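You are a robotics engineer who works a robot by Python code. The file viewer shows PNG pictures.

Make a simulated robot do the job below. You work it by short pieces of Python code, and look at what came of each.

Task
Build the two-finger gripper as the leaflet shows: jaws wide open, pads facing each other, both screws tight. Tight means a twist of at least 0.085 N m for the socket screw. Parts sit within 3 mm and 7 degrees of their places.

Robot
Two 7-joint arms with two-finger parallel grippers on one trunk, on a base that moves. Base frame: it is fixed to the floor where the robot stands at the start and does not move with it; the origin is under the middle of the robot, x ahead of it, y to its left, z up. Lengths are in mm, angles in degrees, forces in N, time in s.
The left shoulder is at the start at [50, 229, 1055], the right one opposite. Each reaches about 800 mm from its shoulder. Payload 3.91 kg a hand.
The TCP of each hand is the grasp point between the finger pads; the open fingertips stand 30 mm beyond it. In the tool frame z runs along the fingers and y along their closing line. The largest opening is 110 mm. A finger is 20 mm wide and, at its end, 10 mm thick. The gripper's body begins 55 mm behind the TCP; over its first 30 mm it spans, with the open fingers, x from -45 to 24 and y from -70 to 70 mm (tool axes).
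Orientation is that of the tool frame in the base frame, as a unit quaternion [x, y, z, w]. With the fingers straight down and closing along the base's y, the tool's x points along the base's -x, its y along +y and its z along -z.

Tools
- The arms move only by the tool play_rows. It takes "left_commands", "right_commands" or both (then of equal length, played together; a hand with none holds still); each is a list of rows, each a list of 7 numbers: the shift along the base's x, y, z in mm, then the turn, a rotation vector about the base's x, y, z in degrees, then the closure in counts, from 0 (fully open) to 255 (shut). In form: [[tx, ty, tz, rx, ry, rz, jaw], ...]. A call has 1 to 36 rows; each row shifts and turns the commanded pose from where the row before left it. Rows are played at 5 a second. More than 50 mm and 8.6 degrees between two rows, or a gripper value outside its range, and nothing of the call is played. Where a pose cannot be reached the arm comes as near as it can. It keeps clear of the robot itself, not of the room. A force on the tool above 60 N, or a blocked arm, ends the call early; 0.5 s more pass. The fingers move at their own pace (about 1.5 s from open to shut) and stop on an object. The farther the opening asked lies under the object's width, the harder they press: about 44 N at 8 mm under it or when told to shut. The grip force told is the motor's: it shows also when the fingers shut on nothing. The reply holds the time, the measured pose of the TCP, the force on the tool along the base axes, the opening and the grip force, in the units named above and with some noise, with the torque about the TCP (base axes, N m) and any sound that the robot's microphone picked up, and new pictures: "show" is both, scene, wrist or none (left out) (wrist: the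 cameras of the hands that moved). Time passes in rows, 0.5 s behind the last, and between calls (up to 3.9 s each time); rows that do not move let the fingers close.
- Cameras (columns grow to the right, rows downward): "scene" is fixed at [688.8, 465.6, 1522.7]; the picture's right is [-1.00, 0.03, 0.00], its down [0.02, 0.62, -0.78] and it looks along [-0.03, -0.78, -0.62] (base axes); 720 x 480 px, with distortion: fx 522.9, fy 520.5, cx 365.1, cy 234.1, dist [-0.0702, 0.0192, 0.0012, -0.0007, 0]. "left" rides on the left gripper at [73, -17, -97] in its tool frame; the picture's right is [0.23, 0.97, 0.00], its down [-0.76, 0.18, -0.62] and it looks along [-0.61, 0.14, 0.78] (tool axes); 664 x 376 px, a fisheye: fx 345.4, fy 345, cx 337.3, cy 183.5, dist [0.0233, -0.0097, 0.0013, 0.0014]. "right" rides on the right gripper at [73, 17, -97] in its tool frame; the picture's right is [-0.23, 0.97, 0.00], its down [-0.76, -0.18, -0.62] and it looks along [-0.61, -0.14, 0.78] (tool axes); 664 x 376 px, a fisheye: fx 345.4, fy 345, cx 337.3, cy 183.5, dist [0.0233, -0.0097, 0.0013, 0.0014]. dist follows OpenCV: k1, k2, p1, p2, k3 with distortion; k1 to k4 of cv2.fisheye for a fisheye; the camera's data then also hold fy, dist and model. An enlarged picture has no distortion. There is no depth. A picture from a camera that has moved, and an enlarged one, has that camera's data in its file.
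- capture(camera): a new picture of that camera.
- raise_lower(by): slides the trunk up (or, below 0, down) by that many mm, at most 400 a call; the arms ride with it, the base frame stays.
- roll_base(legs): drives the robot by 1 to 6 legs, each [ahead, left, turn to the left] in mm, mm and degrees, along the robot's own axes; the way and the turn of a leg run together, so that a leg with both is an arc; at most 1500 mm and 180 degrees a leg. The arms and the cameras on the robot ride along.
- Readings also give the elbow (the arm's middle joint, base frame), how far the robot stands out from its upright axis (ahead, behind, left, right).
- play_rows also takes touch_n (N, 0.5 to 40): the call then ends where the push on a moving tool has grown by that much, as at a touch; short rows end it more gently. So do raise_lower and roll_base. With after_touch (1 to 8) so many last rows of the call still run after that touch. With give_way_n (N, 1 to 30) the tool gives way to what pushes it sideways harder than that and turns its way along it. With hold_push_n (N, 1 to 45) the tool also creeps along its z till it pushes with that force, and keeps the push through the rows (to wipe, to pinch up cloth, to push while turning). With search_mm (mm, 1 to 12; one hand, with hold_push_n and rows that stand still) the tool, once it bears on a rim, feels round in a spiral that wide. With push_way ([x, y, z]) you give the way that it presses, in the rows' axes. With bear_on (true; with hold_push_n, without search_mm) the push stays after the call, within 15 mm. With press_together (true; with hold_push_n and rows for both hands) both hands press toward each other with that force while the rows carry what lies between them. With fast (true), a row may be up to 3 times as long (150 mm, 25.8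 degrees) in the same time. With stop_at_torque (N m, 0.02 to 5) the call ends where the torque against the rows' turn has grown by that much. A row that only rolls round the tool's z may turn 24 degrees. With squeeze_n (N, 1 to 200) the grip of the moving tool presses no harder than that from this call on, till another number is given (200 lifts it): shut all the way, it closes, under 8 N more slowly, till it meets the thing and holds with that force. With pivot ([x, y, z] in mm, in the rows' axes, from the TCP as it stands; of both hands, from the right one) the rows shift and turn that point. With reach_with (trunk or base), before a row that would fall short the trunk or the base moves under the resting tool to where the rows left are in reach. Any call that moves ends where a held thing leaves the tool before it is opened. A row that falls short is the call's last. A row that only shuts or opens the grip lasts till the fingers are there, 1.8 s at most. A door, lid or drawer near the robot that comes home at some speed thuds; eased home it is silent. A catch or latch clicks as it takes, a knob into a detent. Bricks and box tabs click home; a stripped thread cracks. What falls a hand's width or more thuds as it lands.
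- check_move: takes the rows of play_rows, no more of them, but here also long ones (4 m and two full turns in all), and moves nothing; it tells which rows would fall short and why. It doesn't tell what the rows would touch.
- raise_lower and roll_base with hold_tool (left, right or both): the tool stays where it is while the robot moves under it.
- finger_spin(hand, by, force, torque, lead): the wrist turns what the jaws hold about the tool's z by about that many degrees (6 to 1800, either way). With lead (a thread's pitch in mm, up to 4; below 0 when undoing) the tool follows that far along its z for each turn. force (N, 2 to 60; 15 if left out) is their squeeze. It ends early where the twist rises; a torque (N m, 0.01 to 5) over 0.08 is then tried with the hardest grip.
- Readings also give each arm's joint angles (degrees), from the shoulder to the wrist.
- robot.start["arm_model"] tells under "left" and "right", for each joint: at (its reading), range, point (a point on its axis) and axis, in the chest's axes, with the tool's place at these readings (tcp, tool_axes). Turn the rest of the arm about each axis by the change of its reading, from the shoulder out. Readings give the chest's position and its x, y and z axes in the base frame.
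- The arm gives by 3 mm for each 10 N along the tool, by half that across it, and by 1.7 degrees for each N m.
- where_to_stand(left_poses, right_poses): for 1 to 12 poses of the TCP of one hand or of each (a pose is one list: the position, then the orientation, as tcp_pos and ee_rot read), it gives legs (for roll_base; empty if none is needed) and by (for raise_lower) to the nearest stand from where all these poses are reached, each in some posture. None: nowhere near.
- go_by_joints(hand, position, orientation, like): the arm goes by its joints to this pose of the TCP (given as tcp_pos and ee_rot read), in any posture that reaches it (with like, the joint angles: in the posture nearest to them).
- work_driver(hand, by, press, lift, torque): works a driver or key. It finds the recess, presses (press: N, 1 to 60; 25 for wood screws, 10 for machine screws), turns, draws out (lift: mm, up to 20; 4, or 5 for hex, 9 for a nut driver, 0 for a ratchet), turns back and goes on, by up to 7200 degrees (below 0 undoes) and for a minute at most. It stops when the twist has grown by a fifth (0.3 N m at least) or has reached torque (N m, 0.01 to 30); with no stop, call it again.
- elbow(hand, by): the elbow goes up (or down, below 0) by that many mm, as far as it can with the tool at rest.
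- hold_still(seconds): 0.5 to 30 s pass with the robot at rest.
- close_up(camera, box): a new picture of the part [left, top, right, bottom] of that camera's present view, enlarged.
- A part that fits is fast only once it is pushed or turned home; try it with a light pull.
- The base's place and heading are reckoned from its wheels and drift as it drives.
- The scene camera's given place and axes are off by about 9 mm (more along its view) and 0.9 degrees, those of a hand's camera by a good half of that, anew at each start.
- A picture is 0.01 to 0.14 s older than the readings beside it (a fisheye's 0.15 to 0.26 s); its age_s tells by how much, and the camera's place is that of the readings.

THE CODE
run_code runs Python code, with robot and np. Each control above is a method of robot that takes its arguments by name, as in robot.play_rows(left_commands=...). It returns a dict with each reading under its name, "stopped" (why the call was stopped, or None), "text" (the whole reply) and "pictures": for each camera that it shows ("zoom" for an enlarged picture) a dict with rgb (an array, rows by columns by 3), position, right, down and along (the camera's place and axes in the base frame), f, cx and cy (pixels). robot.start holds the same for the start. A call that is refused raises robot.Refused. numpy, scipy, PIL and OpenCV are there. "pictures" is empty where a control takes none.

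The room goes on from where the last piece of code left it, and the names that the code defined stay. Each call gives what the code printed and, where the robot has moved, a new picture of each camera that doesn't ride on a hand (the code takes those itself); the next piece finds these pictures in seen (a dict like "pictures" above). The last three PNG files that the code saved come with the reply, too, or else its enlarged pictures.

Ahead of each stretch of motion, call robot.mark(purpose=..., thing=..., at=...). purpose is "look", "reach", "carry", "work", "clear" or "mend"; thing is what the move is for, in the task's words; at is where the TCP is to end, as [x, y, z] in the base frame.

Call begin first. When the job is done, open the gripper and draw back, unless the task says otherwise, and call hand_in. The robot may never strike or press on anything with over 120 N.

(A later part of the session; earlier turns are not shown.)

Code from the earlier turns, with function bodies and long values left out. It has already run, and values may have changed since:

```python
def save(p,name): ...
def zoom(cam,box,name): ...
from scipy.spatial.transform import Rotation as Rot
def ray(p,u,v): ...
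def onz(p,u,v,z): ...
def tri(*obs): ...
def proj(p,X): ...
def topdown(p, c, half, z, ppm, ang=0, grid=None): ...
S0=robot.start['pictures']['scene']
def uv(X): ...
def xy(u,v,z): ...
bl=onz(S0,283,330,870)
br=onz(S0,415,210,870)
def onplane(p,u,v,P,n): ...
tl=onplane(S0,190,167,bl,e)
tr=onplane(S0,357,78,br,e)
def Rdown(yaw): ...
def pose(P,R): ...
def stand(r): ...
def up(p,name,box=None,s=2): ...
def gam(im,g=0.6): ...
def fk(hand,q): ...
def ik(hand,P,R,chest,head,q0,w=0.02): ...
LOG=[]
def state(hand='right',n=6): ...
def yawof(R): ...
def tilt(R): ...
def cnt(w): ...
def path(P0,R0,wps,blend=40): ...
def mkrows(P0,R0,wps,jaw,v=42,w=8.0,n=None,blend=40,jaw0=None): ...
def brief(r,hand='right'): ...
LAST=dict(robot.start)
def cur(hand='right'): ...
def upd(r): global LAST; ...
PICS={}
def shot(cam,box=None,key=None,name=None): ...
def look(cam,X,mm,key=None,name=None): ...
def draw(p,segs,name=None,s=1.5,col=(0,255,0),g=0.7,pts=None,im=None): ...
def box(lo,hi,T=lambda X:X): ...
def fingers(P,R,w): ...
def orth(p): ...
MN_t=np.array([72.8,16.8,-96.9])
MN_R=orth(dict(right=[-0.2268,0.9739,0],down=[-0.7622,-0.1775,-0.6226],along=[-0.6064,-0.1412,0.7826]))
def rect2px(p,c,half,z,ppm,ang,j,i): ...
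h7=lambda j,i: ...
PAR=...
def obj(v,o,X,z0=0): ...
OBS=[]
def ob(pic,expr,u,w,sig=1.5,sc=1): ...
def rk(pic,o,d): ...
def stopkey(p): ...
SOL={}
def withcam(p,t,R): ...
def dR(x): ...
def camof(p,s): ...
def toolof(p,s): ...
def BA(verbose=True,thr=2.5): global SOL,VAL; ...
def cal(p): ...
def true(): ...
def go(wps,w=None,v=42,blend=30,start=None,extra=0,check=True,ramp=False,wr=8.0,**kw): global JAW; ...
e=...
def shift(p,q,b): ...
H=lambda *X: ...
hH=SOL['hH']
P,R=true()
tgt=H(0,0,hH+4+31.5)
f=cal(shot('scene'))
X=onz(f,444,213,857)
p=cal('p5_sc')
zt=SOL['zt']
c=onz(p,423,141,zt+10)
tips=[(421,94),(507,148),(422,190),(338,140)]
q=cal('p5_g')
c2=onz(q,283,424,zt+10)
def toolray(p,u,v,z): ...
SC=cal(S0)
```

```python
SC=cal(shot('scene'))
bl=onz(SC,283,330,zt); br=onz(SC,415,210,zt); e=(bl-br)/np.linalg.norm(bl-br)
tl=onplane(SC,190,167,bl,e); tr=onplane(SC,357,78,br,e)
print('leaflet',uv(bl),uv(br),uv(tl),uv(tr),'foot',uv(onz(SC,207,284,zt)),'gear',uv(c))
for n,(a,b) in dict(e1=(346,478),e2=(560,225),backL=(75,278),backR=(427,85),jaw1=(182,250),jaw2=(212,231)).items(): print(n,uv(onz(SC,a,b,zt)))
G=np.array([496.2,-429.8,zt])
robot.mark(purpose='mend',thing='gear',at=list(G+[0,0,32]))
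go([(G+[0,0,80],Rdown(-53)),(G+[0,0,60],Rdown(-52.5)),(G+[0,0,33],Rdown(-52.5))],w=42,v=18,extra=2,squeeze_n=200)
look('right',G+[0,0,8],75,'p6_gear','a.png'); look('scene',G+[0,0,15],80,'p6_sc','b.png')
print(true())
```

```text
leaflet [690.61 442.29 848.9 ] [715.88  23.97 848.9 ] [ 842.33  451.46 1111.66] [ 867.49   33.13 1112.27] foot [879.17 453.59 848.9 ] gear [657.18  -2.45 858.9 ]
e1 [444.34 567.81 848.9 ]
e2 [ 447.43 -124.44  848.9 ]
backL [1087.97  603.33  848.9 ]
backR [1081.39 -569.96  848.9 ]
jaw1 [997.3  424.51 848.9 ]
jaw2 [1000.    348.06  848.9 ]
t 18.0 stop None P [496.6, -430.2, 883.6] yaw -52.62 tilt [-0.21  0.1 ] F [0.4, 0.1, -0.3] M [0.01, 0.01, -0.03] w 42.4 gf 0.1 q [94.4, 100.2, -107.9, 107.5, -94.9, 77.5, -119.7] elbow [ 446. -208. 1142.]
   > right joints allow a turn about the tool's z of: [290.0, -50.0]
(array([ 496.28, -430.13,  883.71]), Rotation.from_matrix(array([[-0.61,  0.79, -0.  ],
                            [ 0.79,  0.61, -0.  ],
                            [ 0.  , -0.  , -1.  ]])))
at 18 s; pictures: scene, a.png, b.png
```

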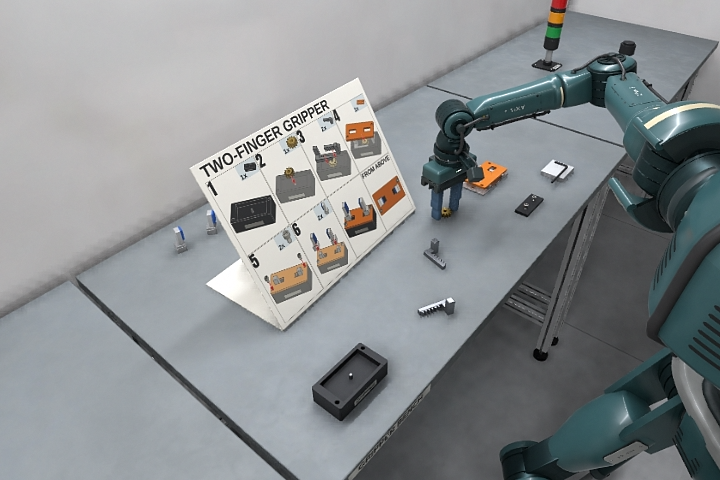

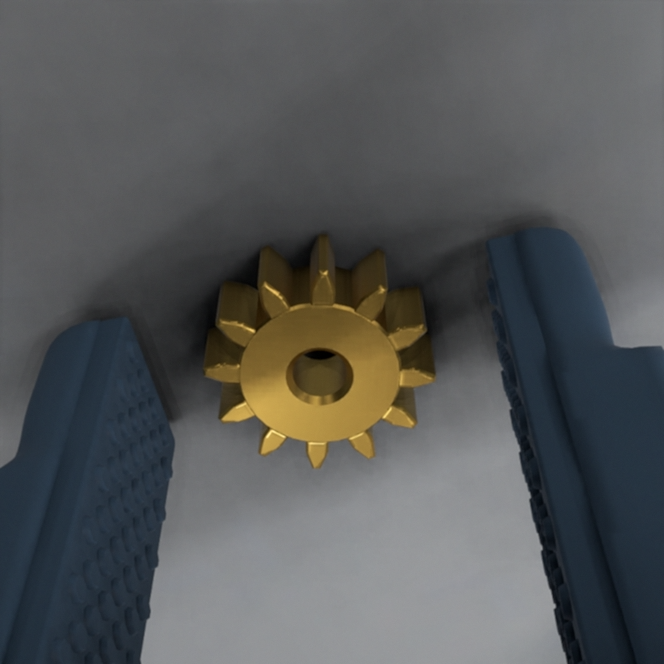

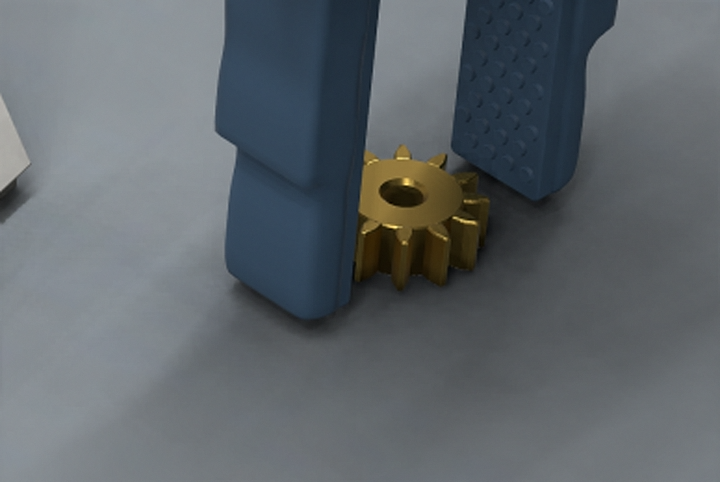

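```python
PAR.update(G2_x=(496,20),G2_y=(-430,20),G2_a=(22,10))
for e,a in [('G2(0,0,gh)',(320,376)),('G2(0,gr,gh)',(324,272)),('G2(gr,0,gh)',(436,378)),('G2(0,-gr,gh)',(316,469)),('G2(-gr,0,gh)',(202,373)),('G2(0,gr,0)',(323,233)),('G2(gr,0,0)',(432,334)),('G2(-gr,0,0)',(207,331)),('F(1,-1)',(128,317)),('F(-1,-1)',(175,441)),('F(1,1)',(486,239))]: ob('p6_gear',e,*a,1.7)
for e,a in [('G2(0,0,gh)',(402,192)),('F(1,-1)',(538,201)),('F(-1,-1)',(451,152)),('F(1,1)',(349,305))]: ob('p6_sc',e,*a,2)
BA()
P,R=true(); print(P,yawof(R),tilt(R),R.inv().apply(obj(SOL,'G2',(0,0,0))-P))
```

```text
rms 0.6210673105931395
zt 849.40(0.73), hH 31.31(0.32), hx 48.18(0.19), hy 16.96(0.16), px 41.86(0.15), py 22.86(0.14), Hy 27.90(0.13), Hx 54.05(0.19), pd 9.99(0.38), ph 8.59(0.55), H_x 699.46(0.87), H_y -1.19(0.80), H_a -131.20(0.12), C_x 381.94(0.48), C_y -561.82(0.84), C_a -131.25(0.17), C_z 19.08(0.49), so 42.51(0.21), si 15.96(0.14), sy 6.99(0.08), R1_x 535.46(0.47), R1_y -307.01(0.62), R1_a -56.34(0.27), R2_x 530.58(0.59), R2_y -147.01(0.57), R2_a -156.63(0.24), rp 5.75(0.10), rl 49.47(0.19), ry0 14.62(0.25), ry1 22.23(0.18), rhb 9.71(0.23), rhp 29.65(0.32), rt0 -45.08(0.20), ryt 10.33(0.23), G_x 455.59(0.47), G_y -626.11(0.88), G_a 18.65(0.33), gh 10.06(0.21), gr 13.95(0.09), SA_x 293.05(0.83), SA_y -470.26(1.60), SB_x 319.61(0.78), SB_y -438.81(1.51), S_z 15.34(1.21), fa 9.66(0.07), fd 0.93(0.10), fe 0.01(0.30), G2_x 496.56(0.43), G2_y -430.09(0.49), G2_a 22.74(0.40)
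sc [  0.14   0.09 -10.86  -0.13  -0.37  -0.03] [1.62 1.67 2.15 0.08 0.09 0.12]
mt [ 1.77  1.03 -1.33  0.09  0.13  0.  ] [0.4  0.31 0.52 0.14 0.12 0.08]
('p', 1.9) [ 0.21 -0.57 -1.01  0.05  0.03 -0.02] [0.49 0.53 0.5  0.08 0.08 0.07]
('p', 0.0) [ 0.85 -0.22 -0.35 -0.12 -0.05 -0.07] [0.94 0.85 0.71 0.08 0.08 0.11]
('p', 10.21) [-1.05  1.5   0.83  0.02 -0.01  0.27] [0.49 0.77 0.56 0.08 0.08 0.17]
('p', 10.4) [-0.06 -0.13  0.27  0.    0.   -0.  ] [0.48 0.73 0.52 0.12 0.12 0.12]
('p', 11.81) [-0.26 -1.53  1.96  0.01 -0.1   0.08] [0.52 0.77 0.78 0.08 0.09 0.2 ]
('p', 12.0) [-0.52  0.02  0.14  0.01  0.01  0.  ] [0.49 0.71 0.55 0.12 0.12 0.12]
('p', 18.0) [ 0.06  0.35 -0.57 -0.09 -0.05  0.01] [0.39 0.47 0.47 0.09 0.08 0.08]
[ 496.66 -429.85  883.03] -52.60732350332482 [-0.15  0.01] [-0.18 -0.15 33.63]
at 18 s; pictures: none, as the robot has not moved
```

```python
robot.mark(purpose='mend',thing='gear',at=list(P+[0,0,12]))
JAW=255
r=upd(robot.play_rows(right_commands=[[0,0,-2.7,0,0,0,cnt(37)],[0,0,0,0,0,0,255],[0,0,0,0,0,0,255]])); brief(r)
BX=[285,110,400,225]
shot('right',BX,'p7a','a.png')
r=upd(robot.play_rows(right_commands=[[0,0,4,0,0,0,255],[0,0,7,0,0,0,255],[0,0,4,0,0,0,255]])); brief(r)
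shot('right',BX,'p7b','b.png')
r=upd(robot.hold_still(seconds=1.5)); brief(r)
shot('right',BX,'p7c','c.png')
```

```text
t 18.9 stop None P [496.5, -429.6, 880.0] yaw -52.62 tilt [0. 0.] F [0.5, -0.3, 1.4] M [0.0, -0.02, 0.03] w 26.0 gf 43.7 q [94.2, 100.1, -108.2, 107.4, -95.0, 76.9, -119.7] elbow [ 446. -207. 1143.]
   > right joints allow a turn about the tool's z of: [290.0, -50.0]
t 19.9 stop None P [496.3, -429.2, 893.6] yaw -52.62 tilt [-0.21  0.1 ] F [0.8, 0.0, -0.1] M [0.01, -0.02, 0.01] w 26.0 gf 44.4 q [94.7, 100.6, -106.1, 107.9, -94.4, 79.4, -119.9] elbow [ 446. -210. 1142.]
   > right joints allow a turn about the tool's z of: [290.0, -50.0]
t 21.4 stop None P [496.4, -429.3, 893.6] yaw -52.62 tilt [-0.21  0.1 ] F [0.1, -0.1, -0.2] M [-0.03, 0.01, -0.03] w 26.0 gf 44.2 q [94.7, 100.6, -106.1, 107.9, -94.4, 79.4, -119.9] elbow [ 446. -210. 1142.]
at 21 s; pictures: scene, a.png, b.png, c.png
```

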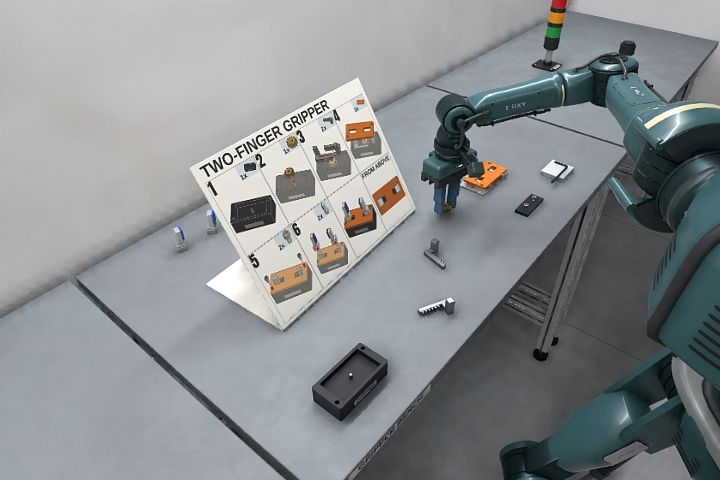

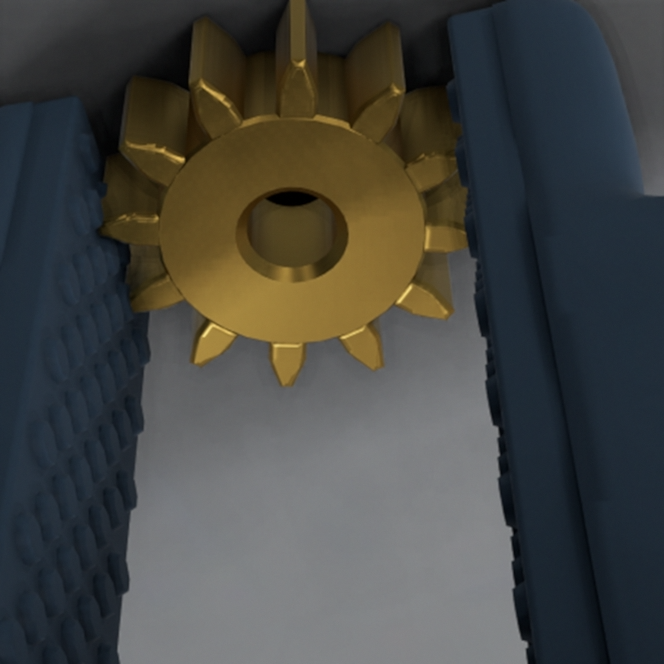

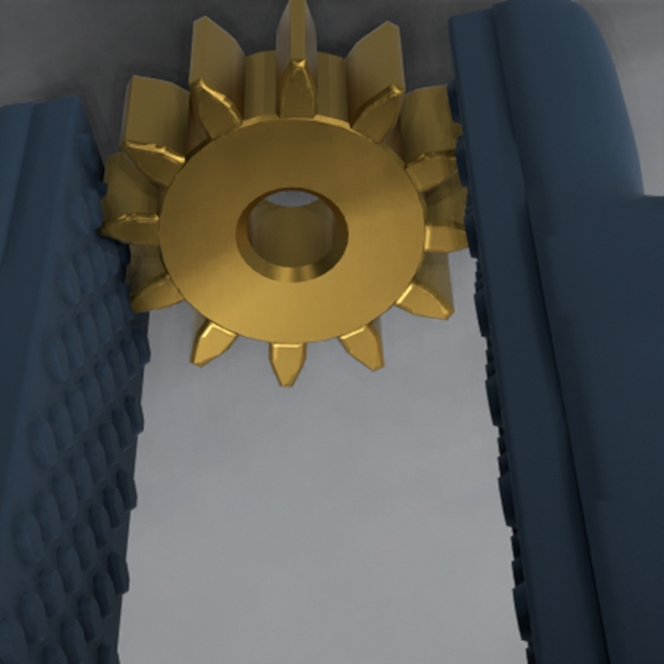

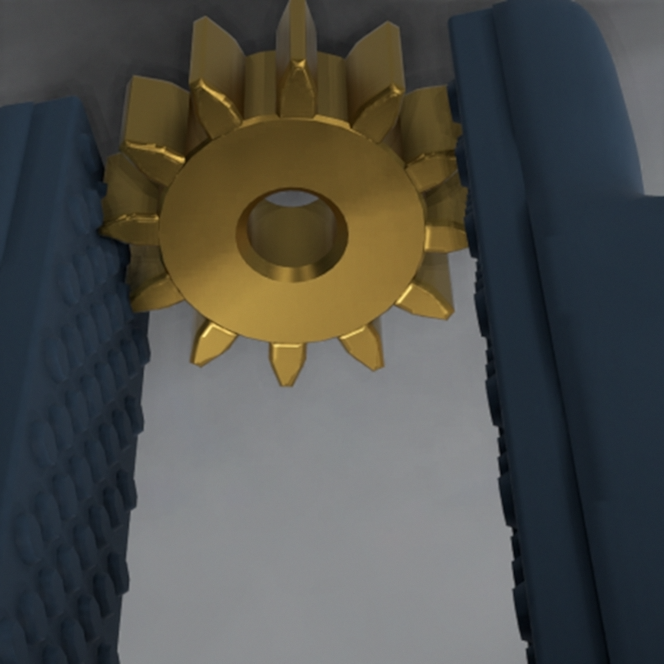

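```python
P,R=true()
tgt=H(0,0,hH+4+31)
robot.mark(purpose='carry',thing='gear',at=list(tgt))
r=go([(P+[0,10,45],R),(tgt+[-15,-30,25],Rdown(-57.7)),(tgt,Rdown(-57.7))],v=32,blend=30,extra=2)
if not r['stopped']:
    look('right',H(0,0,hH),135,'p8_h','a.png'); shot('right',[275,95,405,225],'p8_g','b.png'); look('scene',H(0,0,hH+5),110,'p8_sc','c.png')
```

```text
t 25.5 stop None P [699.0, -2.6, 915.7] yaw -57.64 tilt [-0.11 -0.2 ] F [-0.3, 0.5, -1.3] M [0.02, -0.01, -0.01] w 26.0 gf 44.0 q [90.1, 23.5, -98.4, 83.7, -88.9, 81.9, -62.6] elbow [ 565.  159. 1147.]
   > right joints allow a turn about the tool's z of: [230.0, -110.0]
at 26 s; pictures: scene, a.png, b.png, c.png
```

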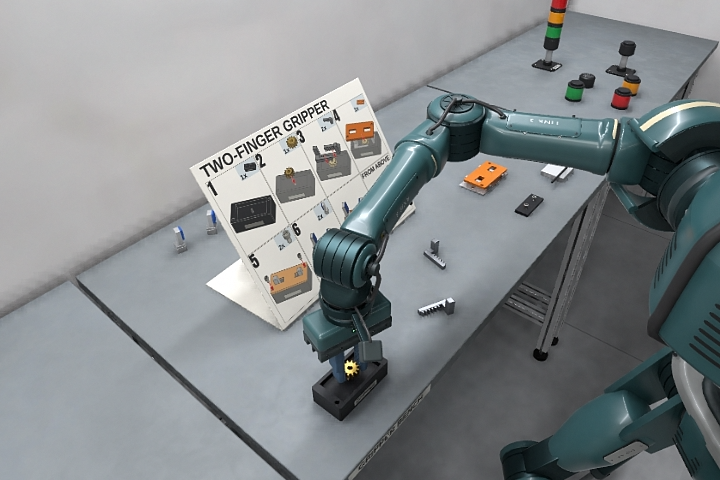

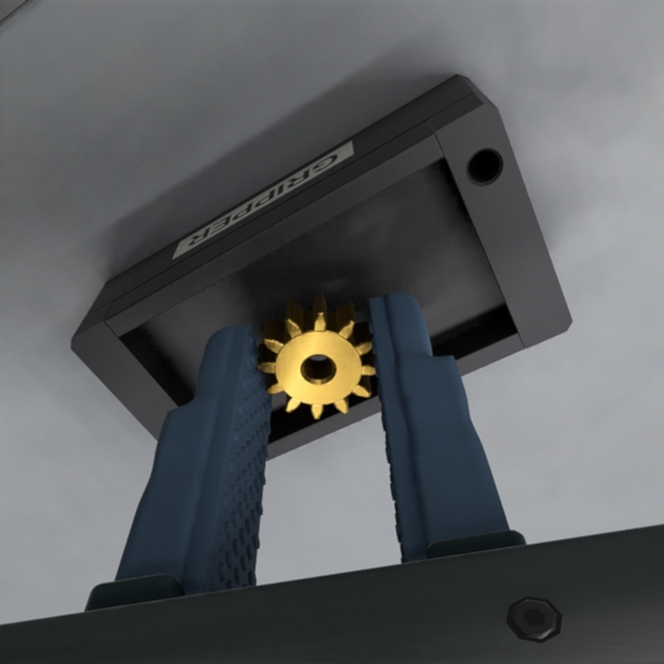

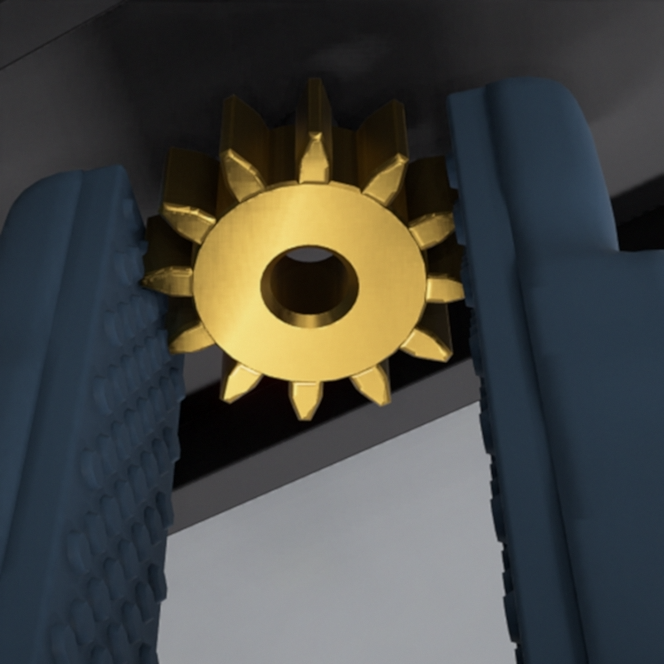

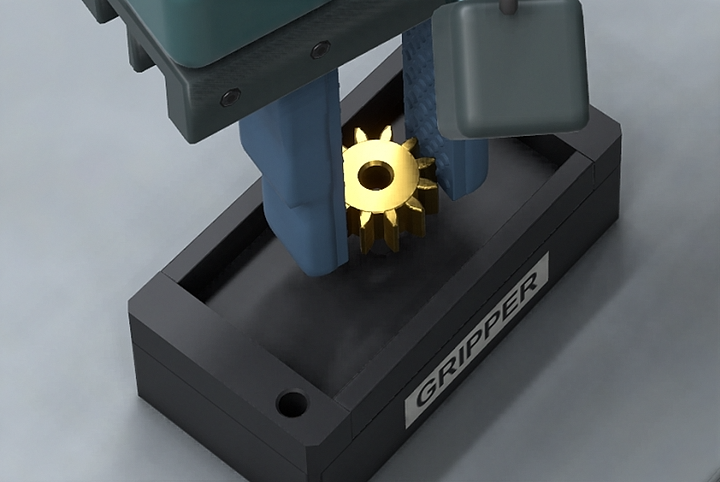

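```python
PAR.update(gx=(0,3),gy=(0,1),gz=(20.8,2))
for e,a in [('H(-hx,-hy,hH)',(485,166)),('H(-px,-py,hH)',(443,156)),('H(-px,py,hH)',(519,333)),('H(px,-py,hH)',(119,337)),('H(-px,-Hy,hH)',(434,133)),('H(-px,Hy,hH)',(526,348)),('H(px,-Hy,hH)',(104,321)),('H(-Hx+2,-Hy,hH)',(484,103)),('H(-Hx+2,Hy,hH)',(567,330)),('H(Hx-2,-Hy,hH)',(74,339)),('H(-Hx+2,-Hy,0)',(456,74)),('H(-px,py,hH-pd)',(507,303))]: ob('p8_h',e,*a,1.2)
ob('p8_g','T(gx,gy,gz)',310,285,1.5); ob('p8_g','F(1,-1)',124,163,2);ob('p8_g','F(1,1)',447,94,2)
for e,a in [('T(gx,gy,gz)',(375,175)),('H(-hx,-hy,hH)',(292,404)),('H(-px,py,hH)',(176,281)),('H(-px,-py,hH)',(332,399)),('H(px,-py,hH)',(577,150)),('H(px,-Hy,hH)',(593,162)),('H(-px,Hy,hH)',(160,270))]: ob('p8_sc',e,*a,1.2)
BA()
P,R=true(); print(P,yawof(R),tilt(R))
def inH(X):
    d=np.array(X)-[SOL['H_x'],SOL['H_y'],SOL['zt']]; return Rot.from_euler('z',-SOL['H_a'],degrees=True).apply(d)
print('gear bottom in H',inH(P+R.apply([SOL['gx'],SOL['gy'],SOL['gz']+10])))
def hmodel():
    s=SOL; T=lambda X:np.array([H(*x) for x in X]); h=s['hH']
    L=box((-s['px'],-s['py'],h-s['pd']),(s['px'],s['py'],h),T)+box((-s['Hx'],-s['Hy'],0),(s['Hx'],s['Hy'],h),T)
    t=np.linspace(0,2*np.pi,30)
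    for c,r_,z in [((s['hx'],s['hy']),3.5,h),((-s['hx'],-s['hy']),3.5,h),((0,0),3,h-s['pd'])]: L.append(T(np.c_[c[0]+r_*np.cos(t),c[1]+r_*np.sin(t),t*0+z]))
    return L
draw(cal('p8_h'),hmodel(),'a.png',g=0.5); draw(cal('z7'),hmodel(),'b.png',g=0.5)
```

```text
rms 0.723164651962176
zt 849.89(0.62), hH 31.30(0.29), hx 48.19(0.15), hy 16.98(0.13), px 41.82(0.11), py 22.87(0.10), Hy 27.86(0.10), Hx 53.96(0.15), pd 10.52(0.40), ph 9.07(0.58), H_x 698.58(0.52), H_y -1.28(0.51), H_a -131.15(0.09), C_x 382.10(0.46), C_y -561.58(0.82), C_a -131.19(0.16), C_z 18.96(0.46), so 42.46(0.20), si 15.94(0.14), sy 6.98(0.08), R1_x 535.16(0.37), R1_y -306.80(0.57), R1_a -56.27(0.26), R2_x 530.13(0.41), R2_y -147.06(0.44), R2_a -156.56(0.23), rp 5.74(0.10), rl 49.38(0.17), ry0 14.60(0.25), ry1 22.20(0.18), rhb 9.72(0.22), rhp 29.62(0.31), rt0 -45.04(0.20), ryt 10.31(0.23), G_x 455.69(0.46), G_y -625.66(0.82), G_a 18.70(0.33), gh 9.98(0.21), gr 13.91(0.08), SA_x 293.27(0.79), SA_y -470.17(1.58), SB_x 319.78(0.75), SB_y -438.72(1.49), S_z 15.32(1.19), fa 9.66(0.07), fd 0.89(0.08), fe 0.04(0.30), G2_x 496.34(0.39), G2_y -429.94(0.48), G2_a 22.78(0.39), gx -0.87(0.76), gy -0.05(0.25), gz 22.15(1.21)
sc [ -0.92  -0.93 -11.72  -0.12  -0.4   -0.09] [1.39 1.11 1.78 0.07 0.08 0.09]
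mt [ 1.66  0.95 -1.28  0.12  0.15 -0.02] [0.36 0.28 0.48 0.12 0.1  0.07]
('p', 1.9) [-0.11 -0.61 -0.97  0.05  0.05  0.  ] [0.43 0.46 0.43 0.07 0.08 0.06]
('p', 0.0) [ 0.85 -0.3  -0.27 -0.12 -0.05 -0.05] [0.91 0.81 0.69 0.08 0.08 0.11]
('p', 10.21) [-0.9   1.79  0.95  0.02 -0.01  0.3 ] [0.48 0.73 0.55 0.08 0.08 0.17]
('p', 10.4) [-0.01 -0.14  0.26  0.    0.   -0.  ] [0.47 0.73 0.52 0.12 0.12 0.12]
('p', 11.81) [-0.07 -1.26  2.04  0.01 -0.1   0.08] [0.51 0.75 0.78 0.08 0.09 0.2 ]
('p', 12.0) [-0.51 -0.03  0.21  0.01  0.01  0.  ] [0.48 0.71 0.54 0.12 0.12 0.12]
('p', 18.0) [-0.1   0.36 -0.39 -0.09 -0.05  0.01] [0.35 0.46 0.42 0.09 0.08 0.08]
('p', 25.5) [-0.03  0.47 -0.16 -0.03  0.01 -0.05] [0.49 0.49 0.43 0.08 0.08 0.07]
  off p8_h H(-px,py,hH-pd) [1.3  7.98]
[698.97  -2.13 915.54] -57.687675145749864 [-0.12 -0.23]
gear bottom in H [ 0.81  1.71 33.49]
at 26 s; pictures: a.png, b.png
```

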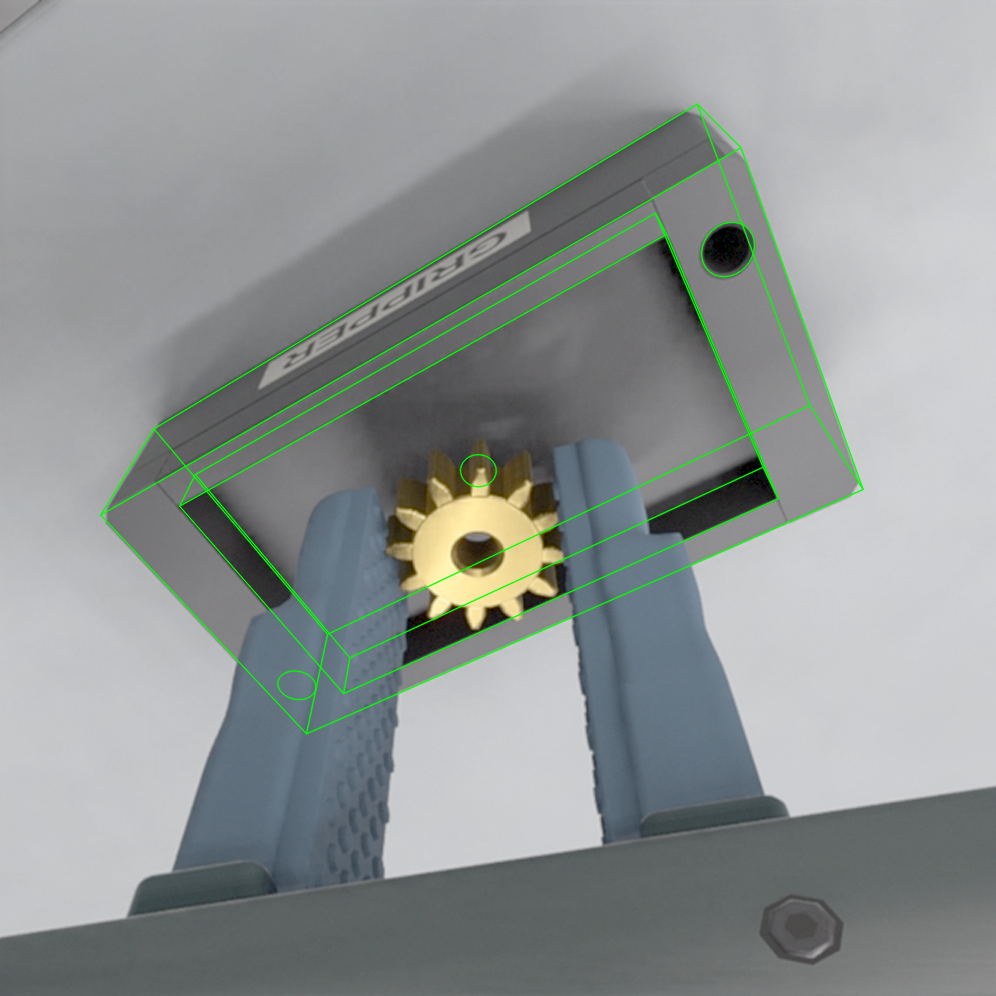

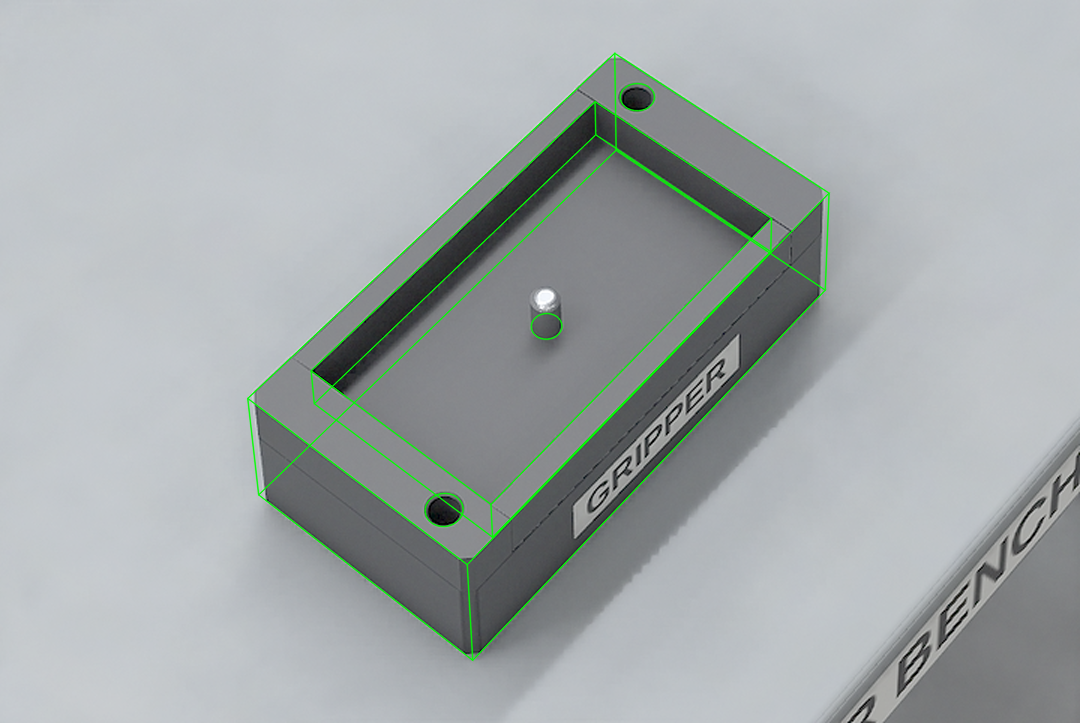

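```python
OBS[:]=[o for o in OBS if not (o[0]=='p8_h' and 'hH-pd' in o[5])]
PAR.update(gz=(20.3,0.4),ga=(14,5))
for k,a in [(0,(317,133)),(90,(465,291)),(180,(305,420)),(270,(141,282))]:
    ob('p8_g','T(gx+gr*np.cos(np.radians(ga+%d)),gy+gr*np.sin(np.radians(ga+%d)),gz)'%(k,k),*a,2.5)
PAR.update(ga=(14,5))
BA(False)
P,R=true(); print({k:round(SOL[k],2) for k in('gx','gy','gz','ga','pd','ph','hH','zt','gr')})
gb=P+R.apply([SOL['gx'],SOL['gy'],SOL['gz']+10]); print('gear bottom in H',inH(gb))
```

```text
off p8_g T(gx+gr*np.cos(np.radians(ga+90)),gy+gr*np.sin(np.radians(ga+90)),gz) [12.7  -0.41]
{'gx': np.float64(-0.03), 'gy': np.float64(0.11), 'gz': np.float64(20.6), 'ga': np.float64(15.1), 'pd': np.float64(9.98), 'ph': np.float64(8.59), 'hH': np.float64(31.29), 'zt': np.float64(850.29), 'gr': np.float64(13.87)}
gear bottom in H [ 0.46  1.06 34.54]
at 26 s; pictures: none, as the robot has not moved
```

```python
def Hv(x,y,z=0): return Rot.from_euler('z',SOL['H_a'],degrees=True).apply([x,y,z])
def rel(steps,jaw=None,**kw):
    global JAW
    if jaw is not None: JAW=jaw
    rows=[[float(x) for x in (list(s)+[0,0,0])[:6]]+[float(s[6]) if len(s)>6 else float(JAW)] for s in steps]
    JAW=rows[-1][6]
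    r=upd(robot.play_rows(right_commands=rows,**kw)); brief(r); return r
robot.mark(purpose='carry',thing='gear',at=list(P+Hv(-0.46,-1.06,-13.2)))
r=rel([Hv(-0.46,-1.06,-1.5),(0,0,-1.5)]+[(0,0,-1.4)]*8+[(0,0,0)]*2,touch_n=7)
look('right',H(0,0,hH),135,'p9_h','a.png'); look('scene',H(0,0,hH),80,'p9_sc','c.png')
```

```text
t 28.1 stop None P [697.6, -1.8, 903.6] yaw -57.64 tilt [-0.11 -0.2 ] F [1.1, -0.2, 0.0] M [0.01, -0.05, -0.01] w 26.0 gf 43.7 q [88.8, 23.3, -99.0, 83.6, -90.0, 80.6, -62.4] elbow [ 565.  161. 1142.]
   > right joints allow a turn about the tool's z of: [230.0, -110.0]
at 28 s; pictures: scene, a.png, c.png
```

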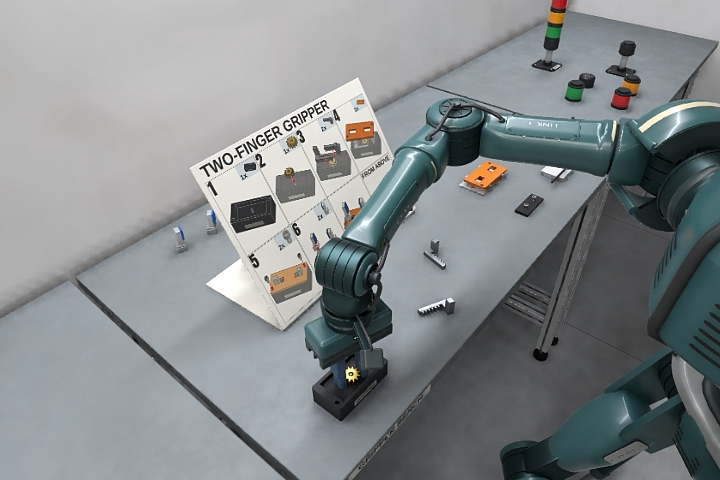

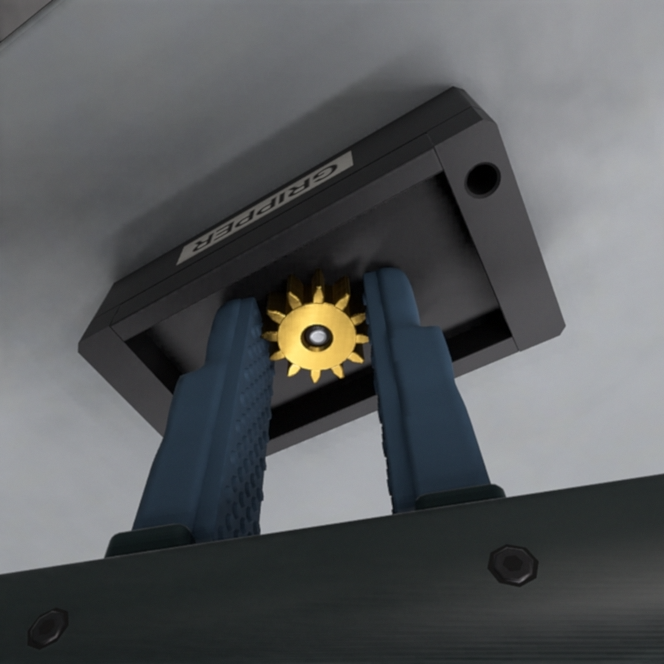

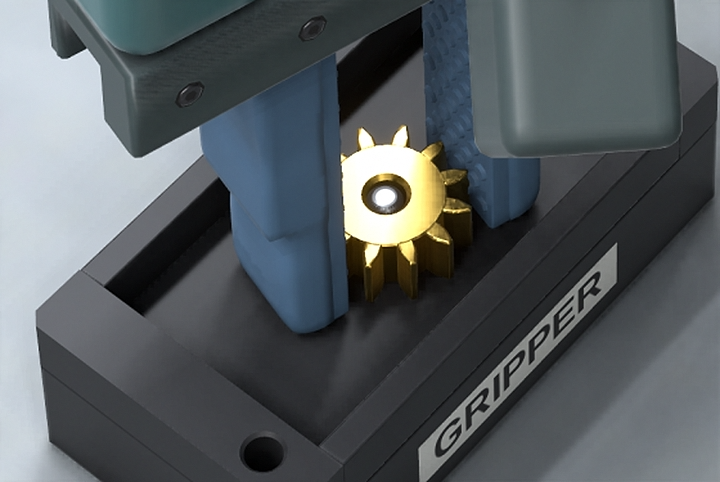

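```python
r=rel([(0,0,-0.8)]*4,touch_n=3)
P,R=true(); print(P)
R2=lambda *X:obj(SOL,'R2',X); y2=SOL['R2_a']+90
robot.mark(purpose='clear',thing='gear',at=list(P+[0,0,40]))
r=rel([(0,0,0,0,0,0,cnt(34))]*2)
robot.mark(purpose='reach',thing='rack',at=list(R2(0,0,43)))
go([(P+[0,0,48],R),(R2(0,0,95),Rdown(y2)),(R2(0,0,43),Rdown(y2))],w=34,v=32,blend=22,extra=2)
look('scene',H(0,0,hH),60,'p10_gear','a.png'); look('right',R2(-20,8,10),95,'p10_r','b.png'); look('scene',R2(-15,5,15),70,'p10_sc','c.png')
```

```text
t 29.2 stop stopped in row 3 (right hand): the force on the tool changed by as much as was asked; the commanded pose now lies on the row's line, as far along as the tool got P [697.6, -1.9, 903.7] yaw -57.64 tilt [-0.11 -0.2 ] F [-0.2, -0.1, 0.9] M [0.03, 0.04, -0.02] w 26.0 gf 44.1 q [88.8, 23.3, -99.0, 83.5, -89.9, 80.7, -62.4] elbow [ 567.  160. 1143.]
   > right joints allow a turn about the tool's z of: [230.0, -110.0]
   > stopped in row 3 (right hand): the force on the tool changed by as much as was asked; the commanded pose now lies on the row's line, as far along as the tool got
[697.37  -1.85 903.46]
t 30.0 stop None P [698.2, -2.3, 901.7] yaw -57.64 tilt [-0.11 -0.2 ] F [-0.1, 0.6, 0.1] M [0.02, 0.01, 0.01] w 34.1 gf 0.1 q [88.8, 23.2, -99.0, 83.3, -89.9, 80.7, -62.6] elbow [ 567.  160. 1143.]
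   > right joints allow a turn about the tool's z of: [230.0, -110.0]
t 32.9 stop None P [528.9, -145.1, 891.8] yaw -66.43 tilt [0.22 0.13] F [-0.6, 0.1, -0.4] M [0.02, 0.0, 0.04] w 34.1 gf 0.0 q [86.9, 63.2, -103.0, 129.5, -101.4, 78.6, -46.2] elbow [ 570.  -51. 1140.]
   > right joints allow a turn about the tool's z of: [220.0, -120.0]
at 33 s; pictures: scene, a.png, b.png, c.png
```

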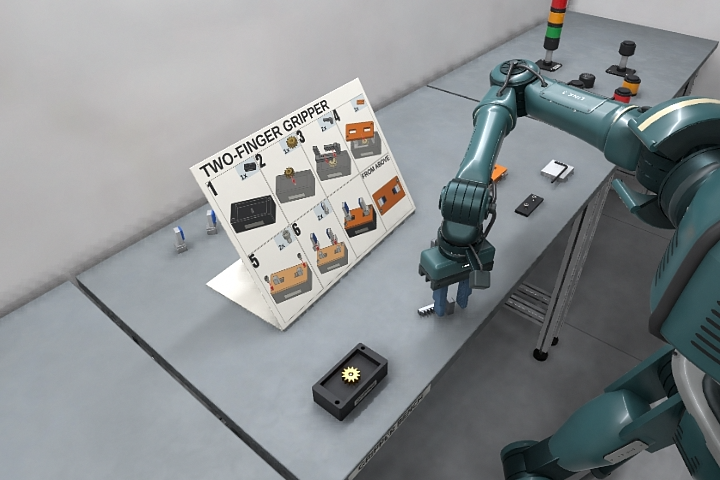

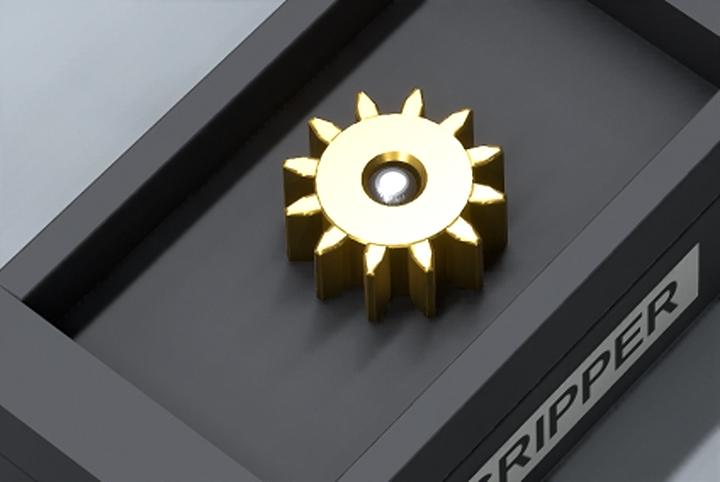

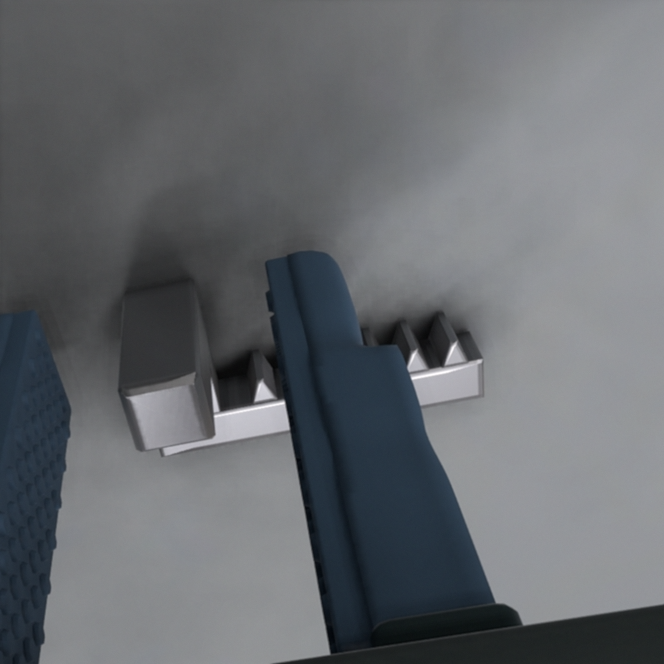

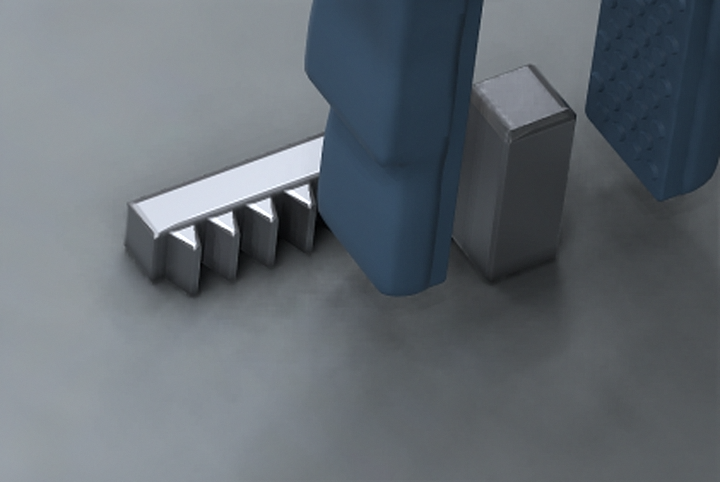

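```python
for L in LOG[7:]:
    p,r_,_=fk('right',L['right_joint angles']); A=np.array(L['chest axes']).T
    print(L['time_s'],'fk',p,'chest',L['chest position'],'world',A@p+L['chest position'],'read',L['right_tcp_pos'],'d',A@p+L['chest position']-L['right_tcp_pos'],L['trunk travel left (down, up)'])
rk('p10_r','R2',dict(ff=(483,360),fb=(484,396),top=(168,414),pm=(122,291),mm=(194,278)))
ob('p10_r','F(1,1)',265,262);ob('p10_r','F(1,-1)',37,311);ob('p10_r','F(-1,-1)',72,412)
rk('p10_sc','R2',dict(fb=(128,202),ff=(156,236),fb0=(124,247),top=(523,98),mm=(490,283),pm=(556,259)))
ob('p10_sc','F(1,-1)',660,201,2);ob('p10_sc','F(-1,-1)',585,117,2);ob('p10_sc','F(1,1)',447,281,2)
BA(False)
P,R=true(); print(P,yawof(R),tilt(R),'post in tool',R.inv().apply(obj(SOL,'R2',(0,0,0))-P),SOL['R2_a']+90)
p=cal('p10_gear'); zg=SOL['zt']+SOL['hH']-SOL['pd']+10
c=inH(onz(p,394,178,zg)); print('gear in H',c)
for t in [(361,91),(419,88),(472,109),(502,150),(504,198),(478,242),(371,275),(285,211),(284,163),(309,119)]: d=inH(onz(p,*t,zg))-c; print(round((np.degrees(np.arctan2(d[1],d[0]))+15)%30-15,1),round(np.linalg.norm(d),1),end='; ')
```

```text
6.8 fk [ 369.49 -192.15   56.95] chest [192.7, 89.0, 1155.2] world [ 561.12 -105.25 1212.04] read [561.2, -105.3, 1211.8] d [-0.08  0.05  0.24] [-375.0, 128.0]
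10.4 fk [ 260.26 -691.45 -180.12] chest [192.7, 88.2, 1156.1] world [ 449.   -604.73  975.95] read [450.2, -605.1, 976.5] d [-1.2   0.37 -0.55] [-375.0, 128.0]
12.0 fk [ 265.9  -714.06 -274.64] chest [192.5, 89.0, 1154.6] world [ 454.3  -626.55  879.86] read [455.3, -627.3, 880.2] d [-1.    0.75 -0.34] [-375.0, 128.0]
13.5 fk [ 266.54 -713.35 -273.79] chest [192.5, 89.0, 1154.6] world [ 454.98 -625.87  880.81] read [454.6, -626.2, 880.3] d [0.38 0.33 0.51] [-375.0, 128.0]
15.7 fk [ 293.52 -510.73 -177.46] chest [191.8, 87.8, 1153.7] world [ 482.55 -424.48  976.12] read [481.5, -423.5, 975.4] d [ 1.05 -0.98  0.72] [-374.0, 129.0]
18.0 fk [ 306.08 -516.75 -266.42] chest [193.7, 88.8, 1148.8] world [ 496.83 -429.7   882.38] read [496.6, -430.2, 883.6] d [ 0.23  0.5  -1.22] [-374.0, 129.0]
18.9 fk [ 306.31 -516.72 -268.91] chest [193.6, 88.9, 1148.9] world [ 496.97 -429.57  879.99] read [496.5, -429.6, 880.0] d [ 0.47  0.03 -0.01] [-370.0, 133.0]
19.9 fk [ 306.87 -516.87 -255.54] chest [193.7, 88.8, 1148.8] world [ 497.62 -429.82  893.26] read [496.3, -429.2, 893.6] d [ 1.32 -0.62 -0.34] [-370.0, 133.0]
21.4 fk [ 306.87 -516.87 -255.54] chest [193.7, 88.8, 1148.8] world [ 497.62 -429.82  893.26] read [496.4, -429.3, 893.6] d [ 1.22 -0.52 -0.34] [-370.0, 133.0]
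25.5 fk [ 507.    -87.43 -235.31] chest [191.6, 88.8, 1150.7] world [698.1   -1.5  915.38] read [699.0, -2.6, 915.7] d [-0.9   1.1  -0.32] [-370.0, 133.0]
28.1 fk [ 505.74  -86.47 -248.93] chest [191.6, 88.8, 1150.7] world [696.82  -0.56 901.72] read [697.6, -1.8, 903.6] d [-0.78  1.24 -1.88] [-370.0, 133.0]
29.2 fk [ 505.78  -86.92 -248.92] chest [191.5, 88.8, 1150.7] world [696.78  -1.   901.78] read [697.6, -1.9, 903.7] d [-0.82  0.9  -1.92] [-372.0, 131.0]
30.0 fk [ 506.5   -86.74 -248.9 ] chest [191.6, 88.8, 1150.7] world [697.6   -0.83 901.8 ] read [698.2, -2.3, 901.7] d [-0.6   1.47  0.1 ] [-372.0, 131.0]
32.9 fk [ 337.65 -232.61 -265.01] chest [194.6, 88.7, 1155.4] world [ 530.92 -145.83  890.39] read [528.9, -145.1, 891.8] d [ 2.02 -0.73 -1.41] [-372.0, 131.0]
  off p8_g T(gx+gr*np.cos(np.radians(ga+90)),gy+gr*np.sin(np.radians(ga+90)),gz) [12.75 -0.41]
[ 529.12 -145.49  891.46] -66.47876886309787 [0.24 0.18] post in tool [-1.83  0.07 41.2 ] -66.54965075166697
gear in H [ 0.11 -0.45 31.28]
-1.7 13.7; -2.2 13.7; -3.0 13.9; -3.1 13.8; -2.7 13.8; -2.3 13.9; -0.4 14.2; -0.4 14.0; 0.3 13.7; 0.3 13.8;
at 33 s; pictures: none, as the robot has not moved
```

```python
d=R.apply([-1.6,0,-1.0])
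robot.mark(purpose='reach',thing='rack',at=list(P+d))
r=rel([(*d,0,0,0,cnt(22)),(0,0,0,0,0,0,255),(0,0,0,0,0,0,255),(0,0,0,0,0,0,255)])
look('right',R2(-20,8,10),85,'p11_r','b.png'); look('scene',R2(-15,5,15),70,'p11_sc','c.png')
```

```text
t 34.0 stop None P [529.4, -149.0, 894.3] yaw -66.43 tilt [0.22 0.13] F [0.1, 0.4, 0.6] M [0.01, 0.02, -0.02] w 11.1 gf 43.9 q [87.2, 63.7, -102.8, 129.6, -101.1, 78.9, -46.7] elbow [ 569.  -54. 1144.]
   > right joints allow a turn about the tool's z of: [220.0, -120.0]
at 34 s; pictures: scene, b.png, c.png
```

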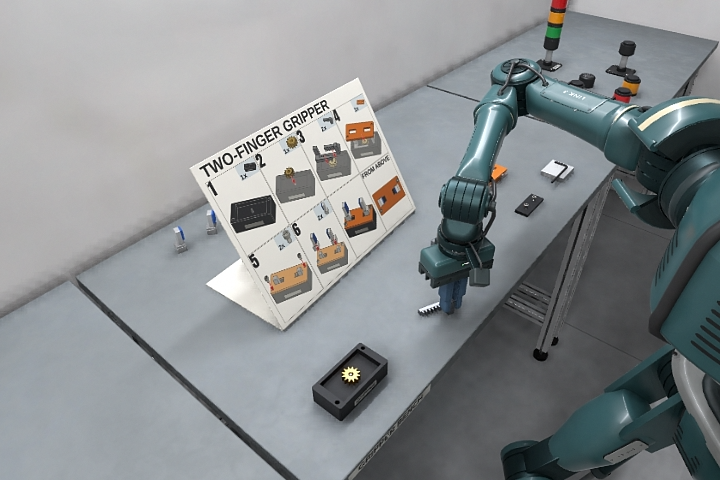

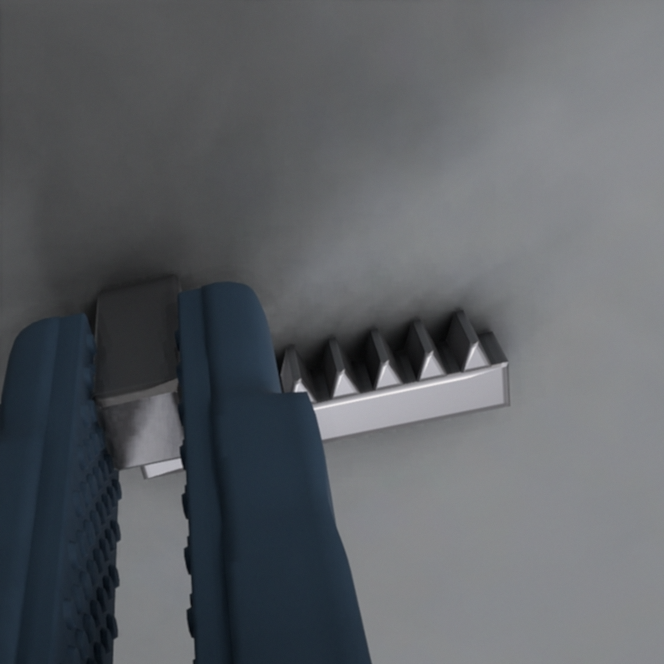

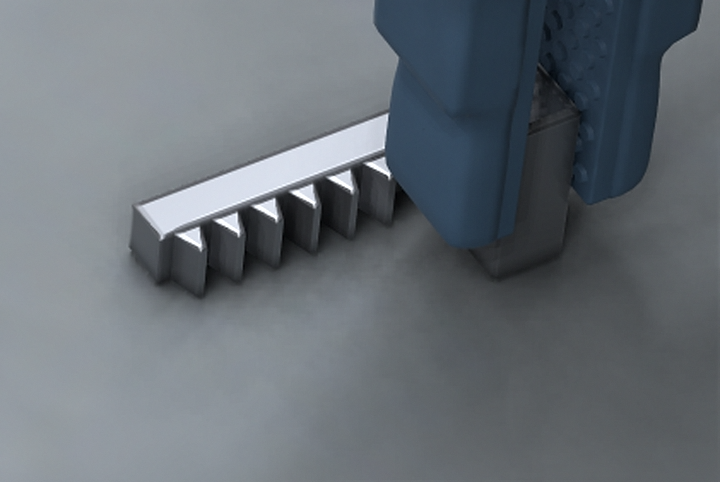

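```python
P,R=true(); print(P)
print('free end in tool',toolray('p11_r',508,362,42.2-9.7),toolray('p11_r',510,405,42.2-9.7),'pb',toolray('p11_r',145,480,42.2-9.7),'mm',toolray('p11_r',180,274,42.2),'pm',toolray('p11_r',98,288,42.2))
P=np.array([529.8,-147.0,892.5])
Ha=SOL['H_a']; hH=SOL['hH']
tgt=H(35.2,-0.2,hH+3+42.2)
robot.mark(purpose='carry',thing='rack',at=list(tgt))
r=go([(P+[0,0,55],R),(tgt+[0,0,22],Rdown(Ha+90)),(tgt,Rdown(Ha+90))],v=26,wr=6,blend=25,extra=2,start=(P,R))
if not r['stopped']:
    look('right',H(10,0,hH),125,'p12_h','a.png'); look('right',H(0,10,hH),55,'p12_z','b.png'); look('scene',H(8,0,hH+5),90,'p12_sc','c.png')
```

```text
[ 529.46 -148.68  894.01]
free end in tool [-12.62  49.05  32.5 ] [-20.01  49.15  32.5 ] pb [-21.28  -5.42  32.5 ] mm [ 6.25  6.16 42.2 ] pm [ 6.77 -5.79 42.2 ]
t 37.0 stop None P [675.6, -27.9, 927.3] yaw -41.47 tilt [ 0.17 -0.19] F [0.3, -0.1, -0.6] M [-0.02, 0.04, -0.03] w 11.1 gf 44.2 q [90.6, 30.2, -97.7, 92.9, -90.2, 82.8, -76.2] elbow [ 577.  126. 1156.]
   > right joints allow a turn about the tool's z of: [250.0, -90.0]
at 37 s; pictures: scene, a.png, b.png, c.png
```

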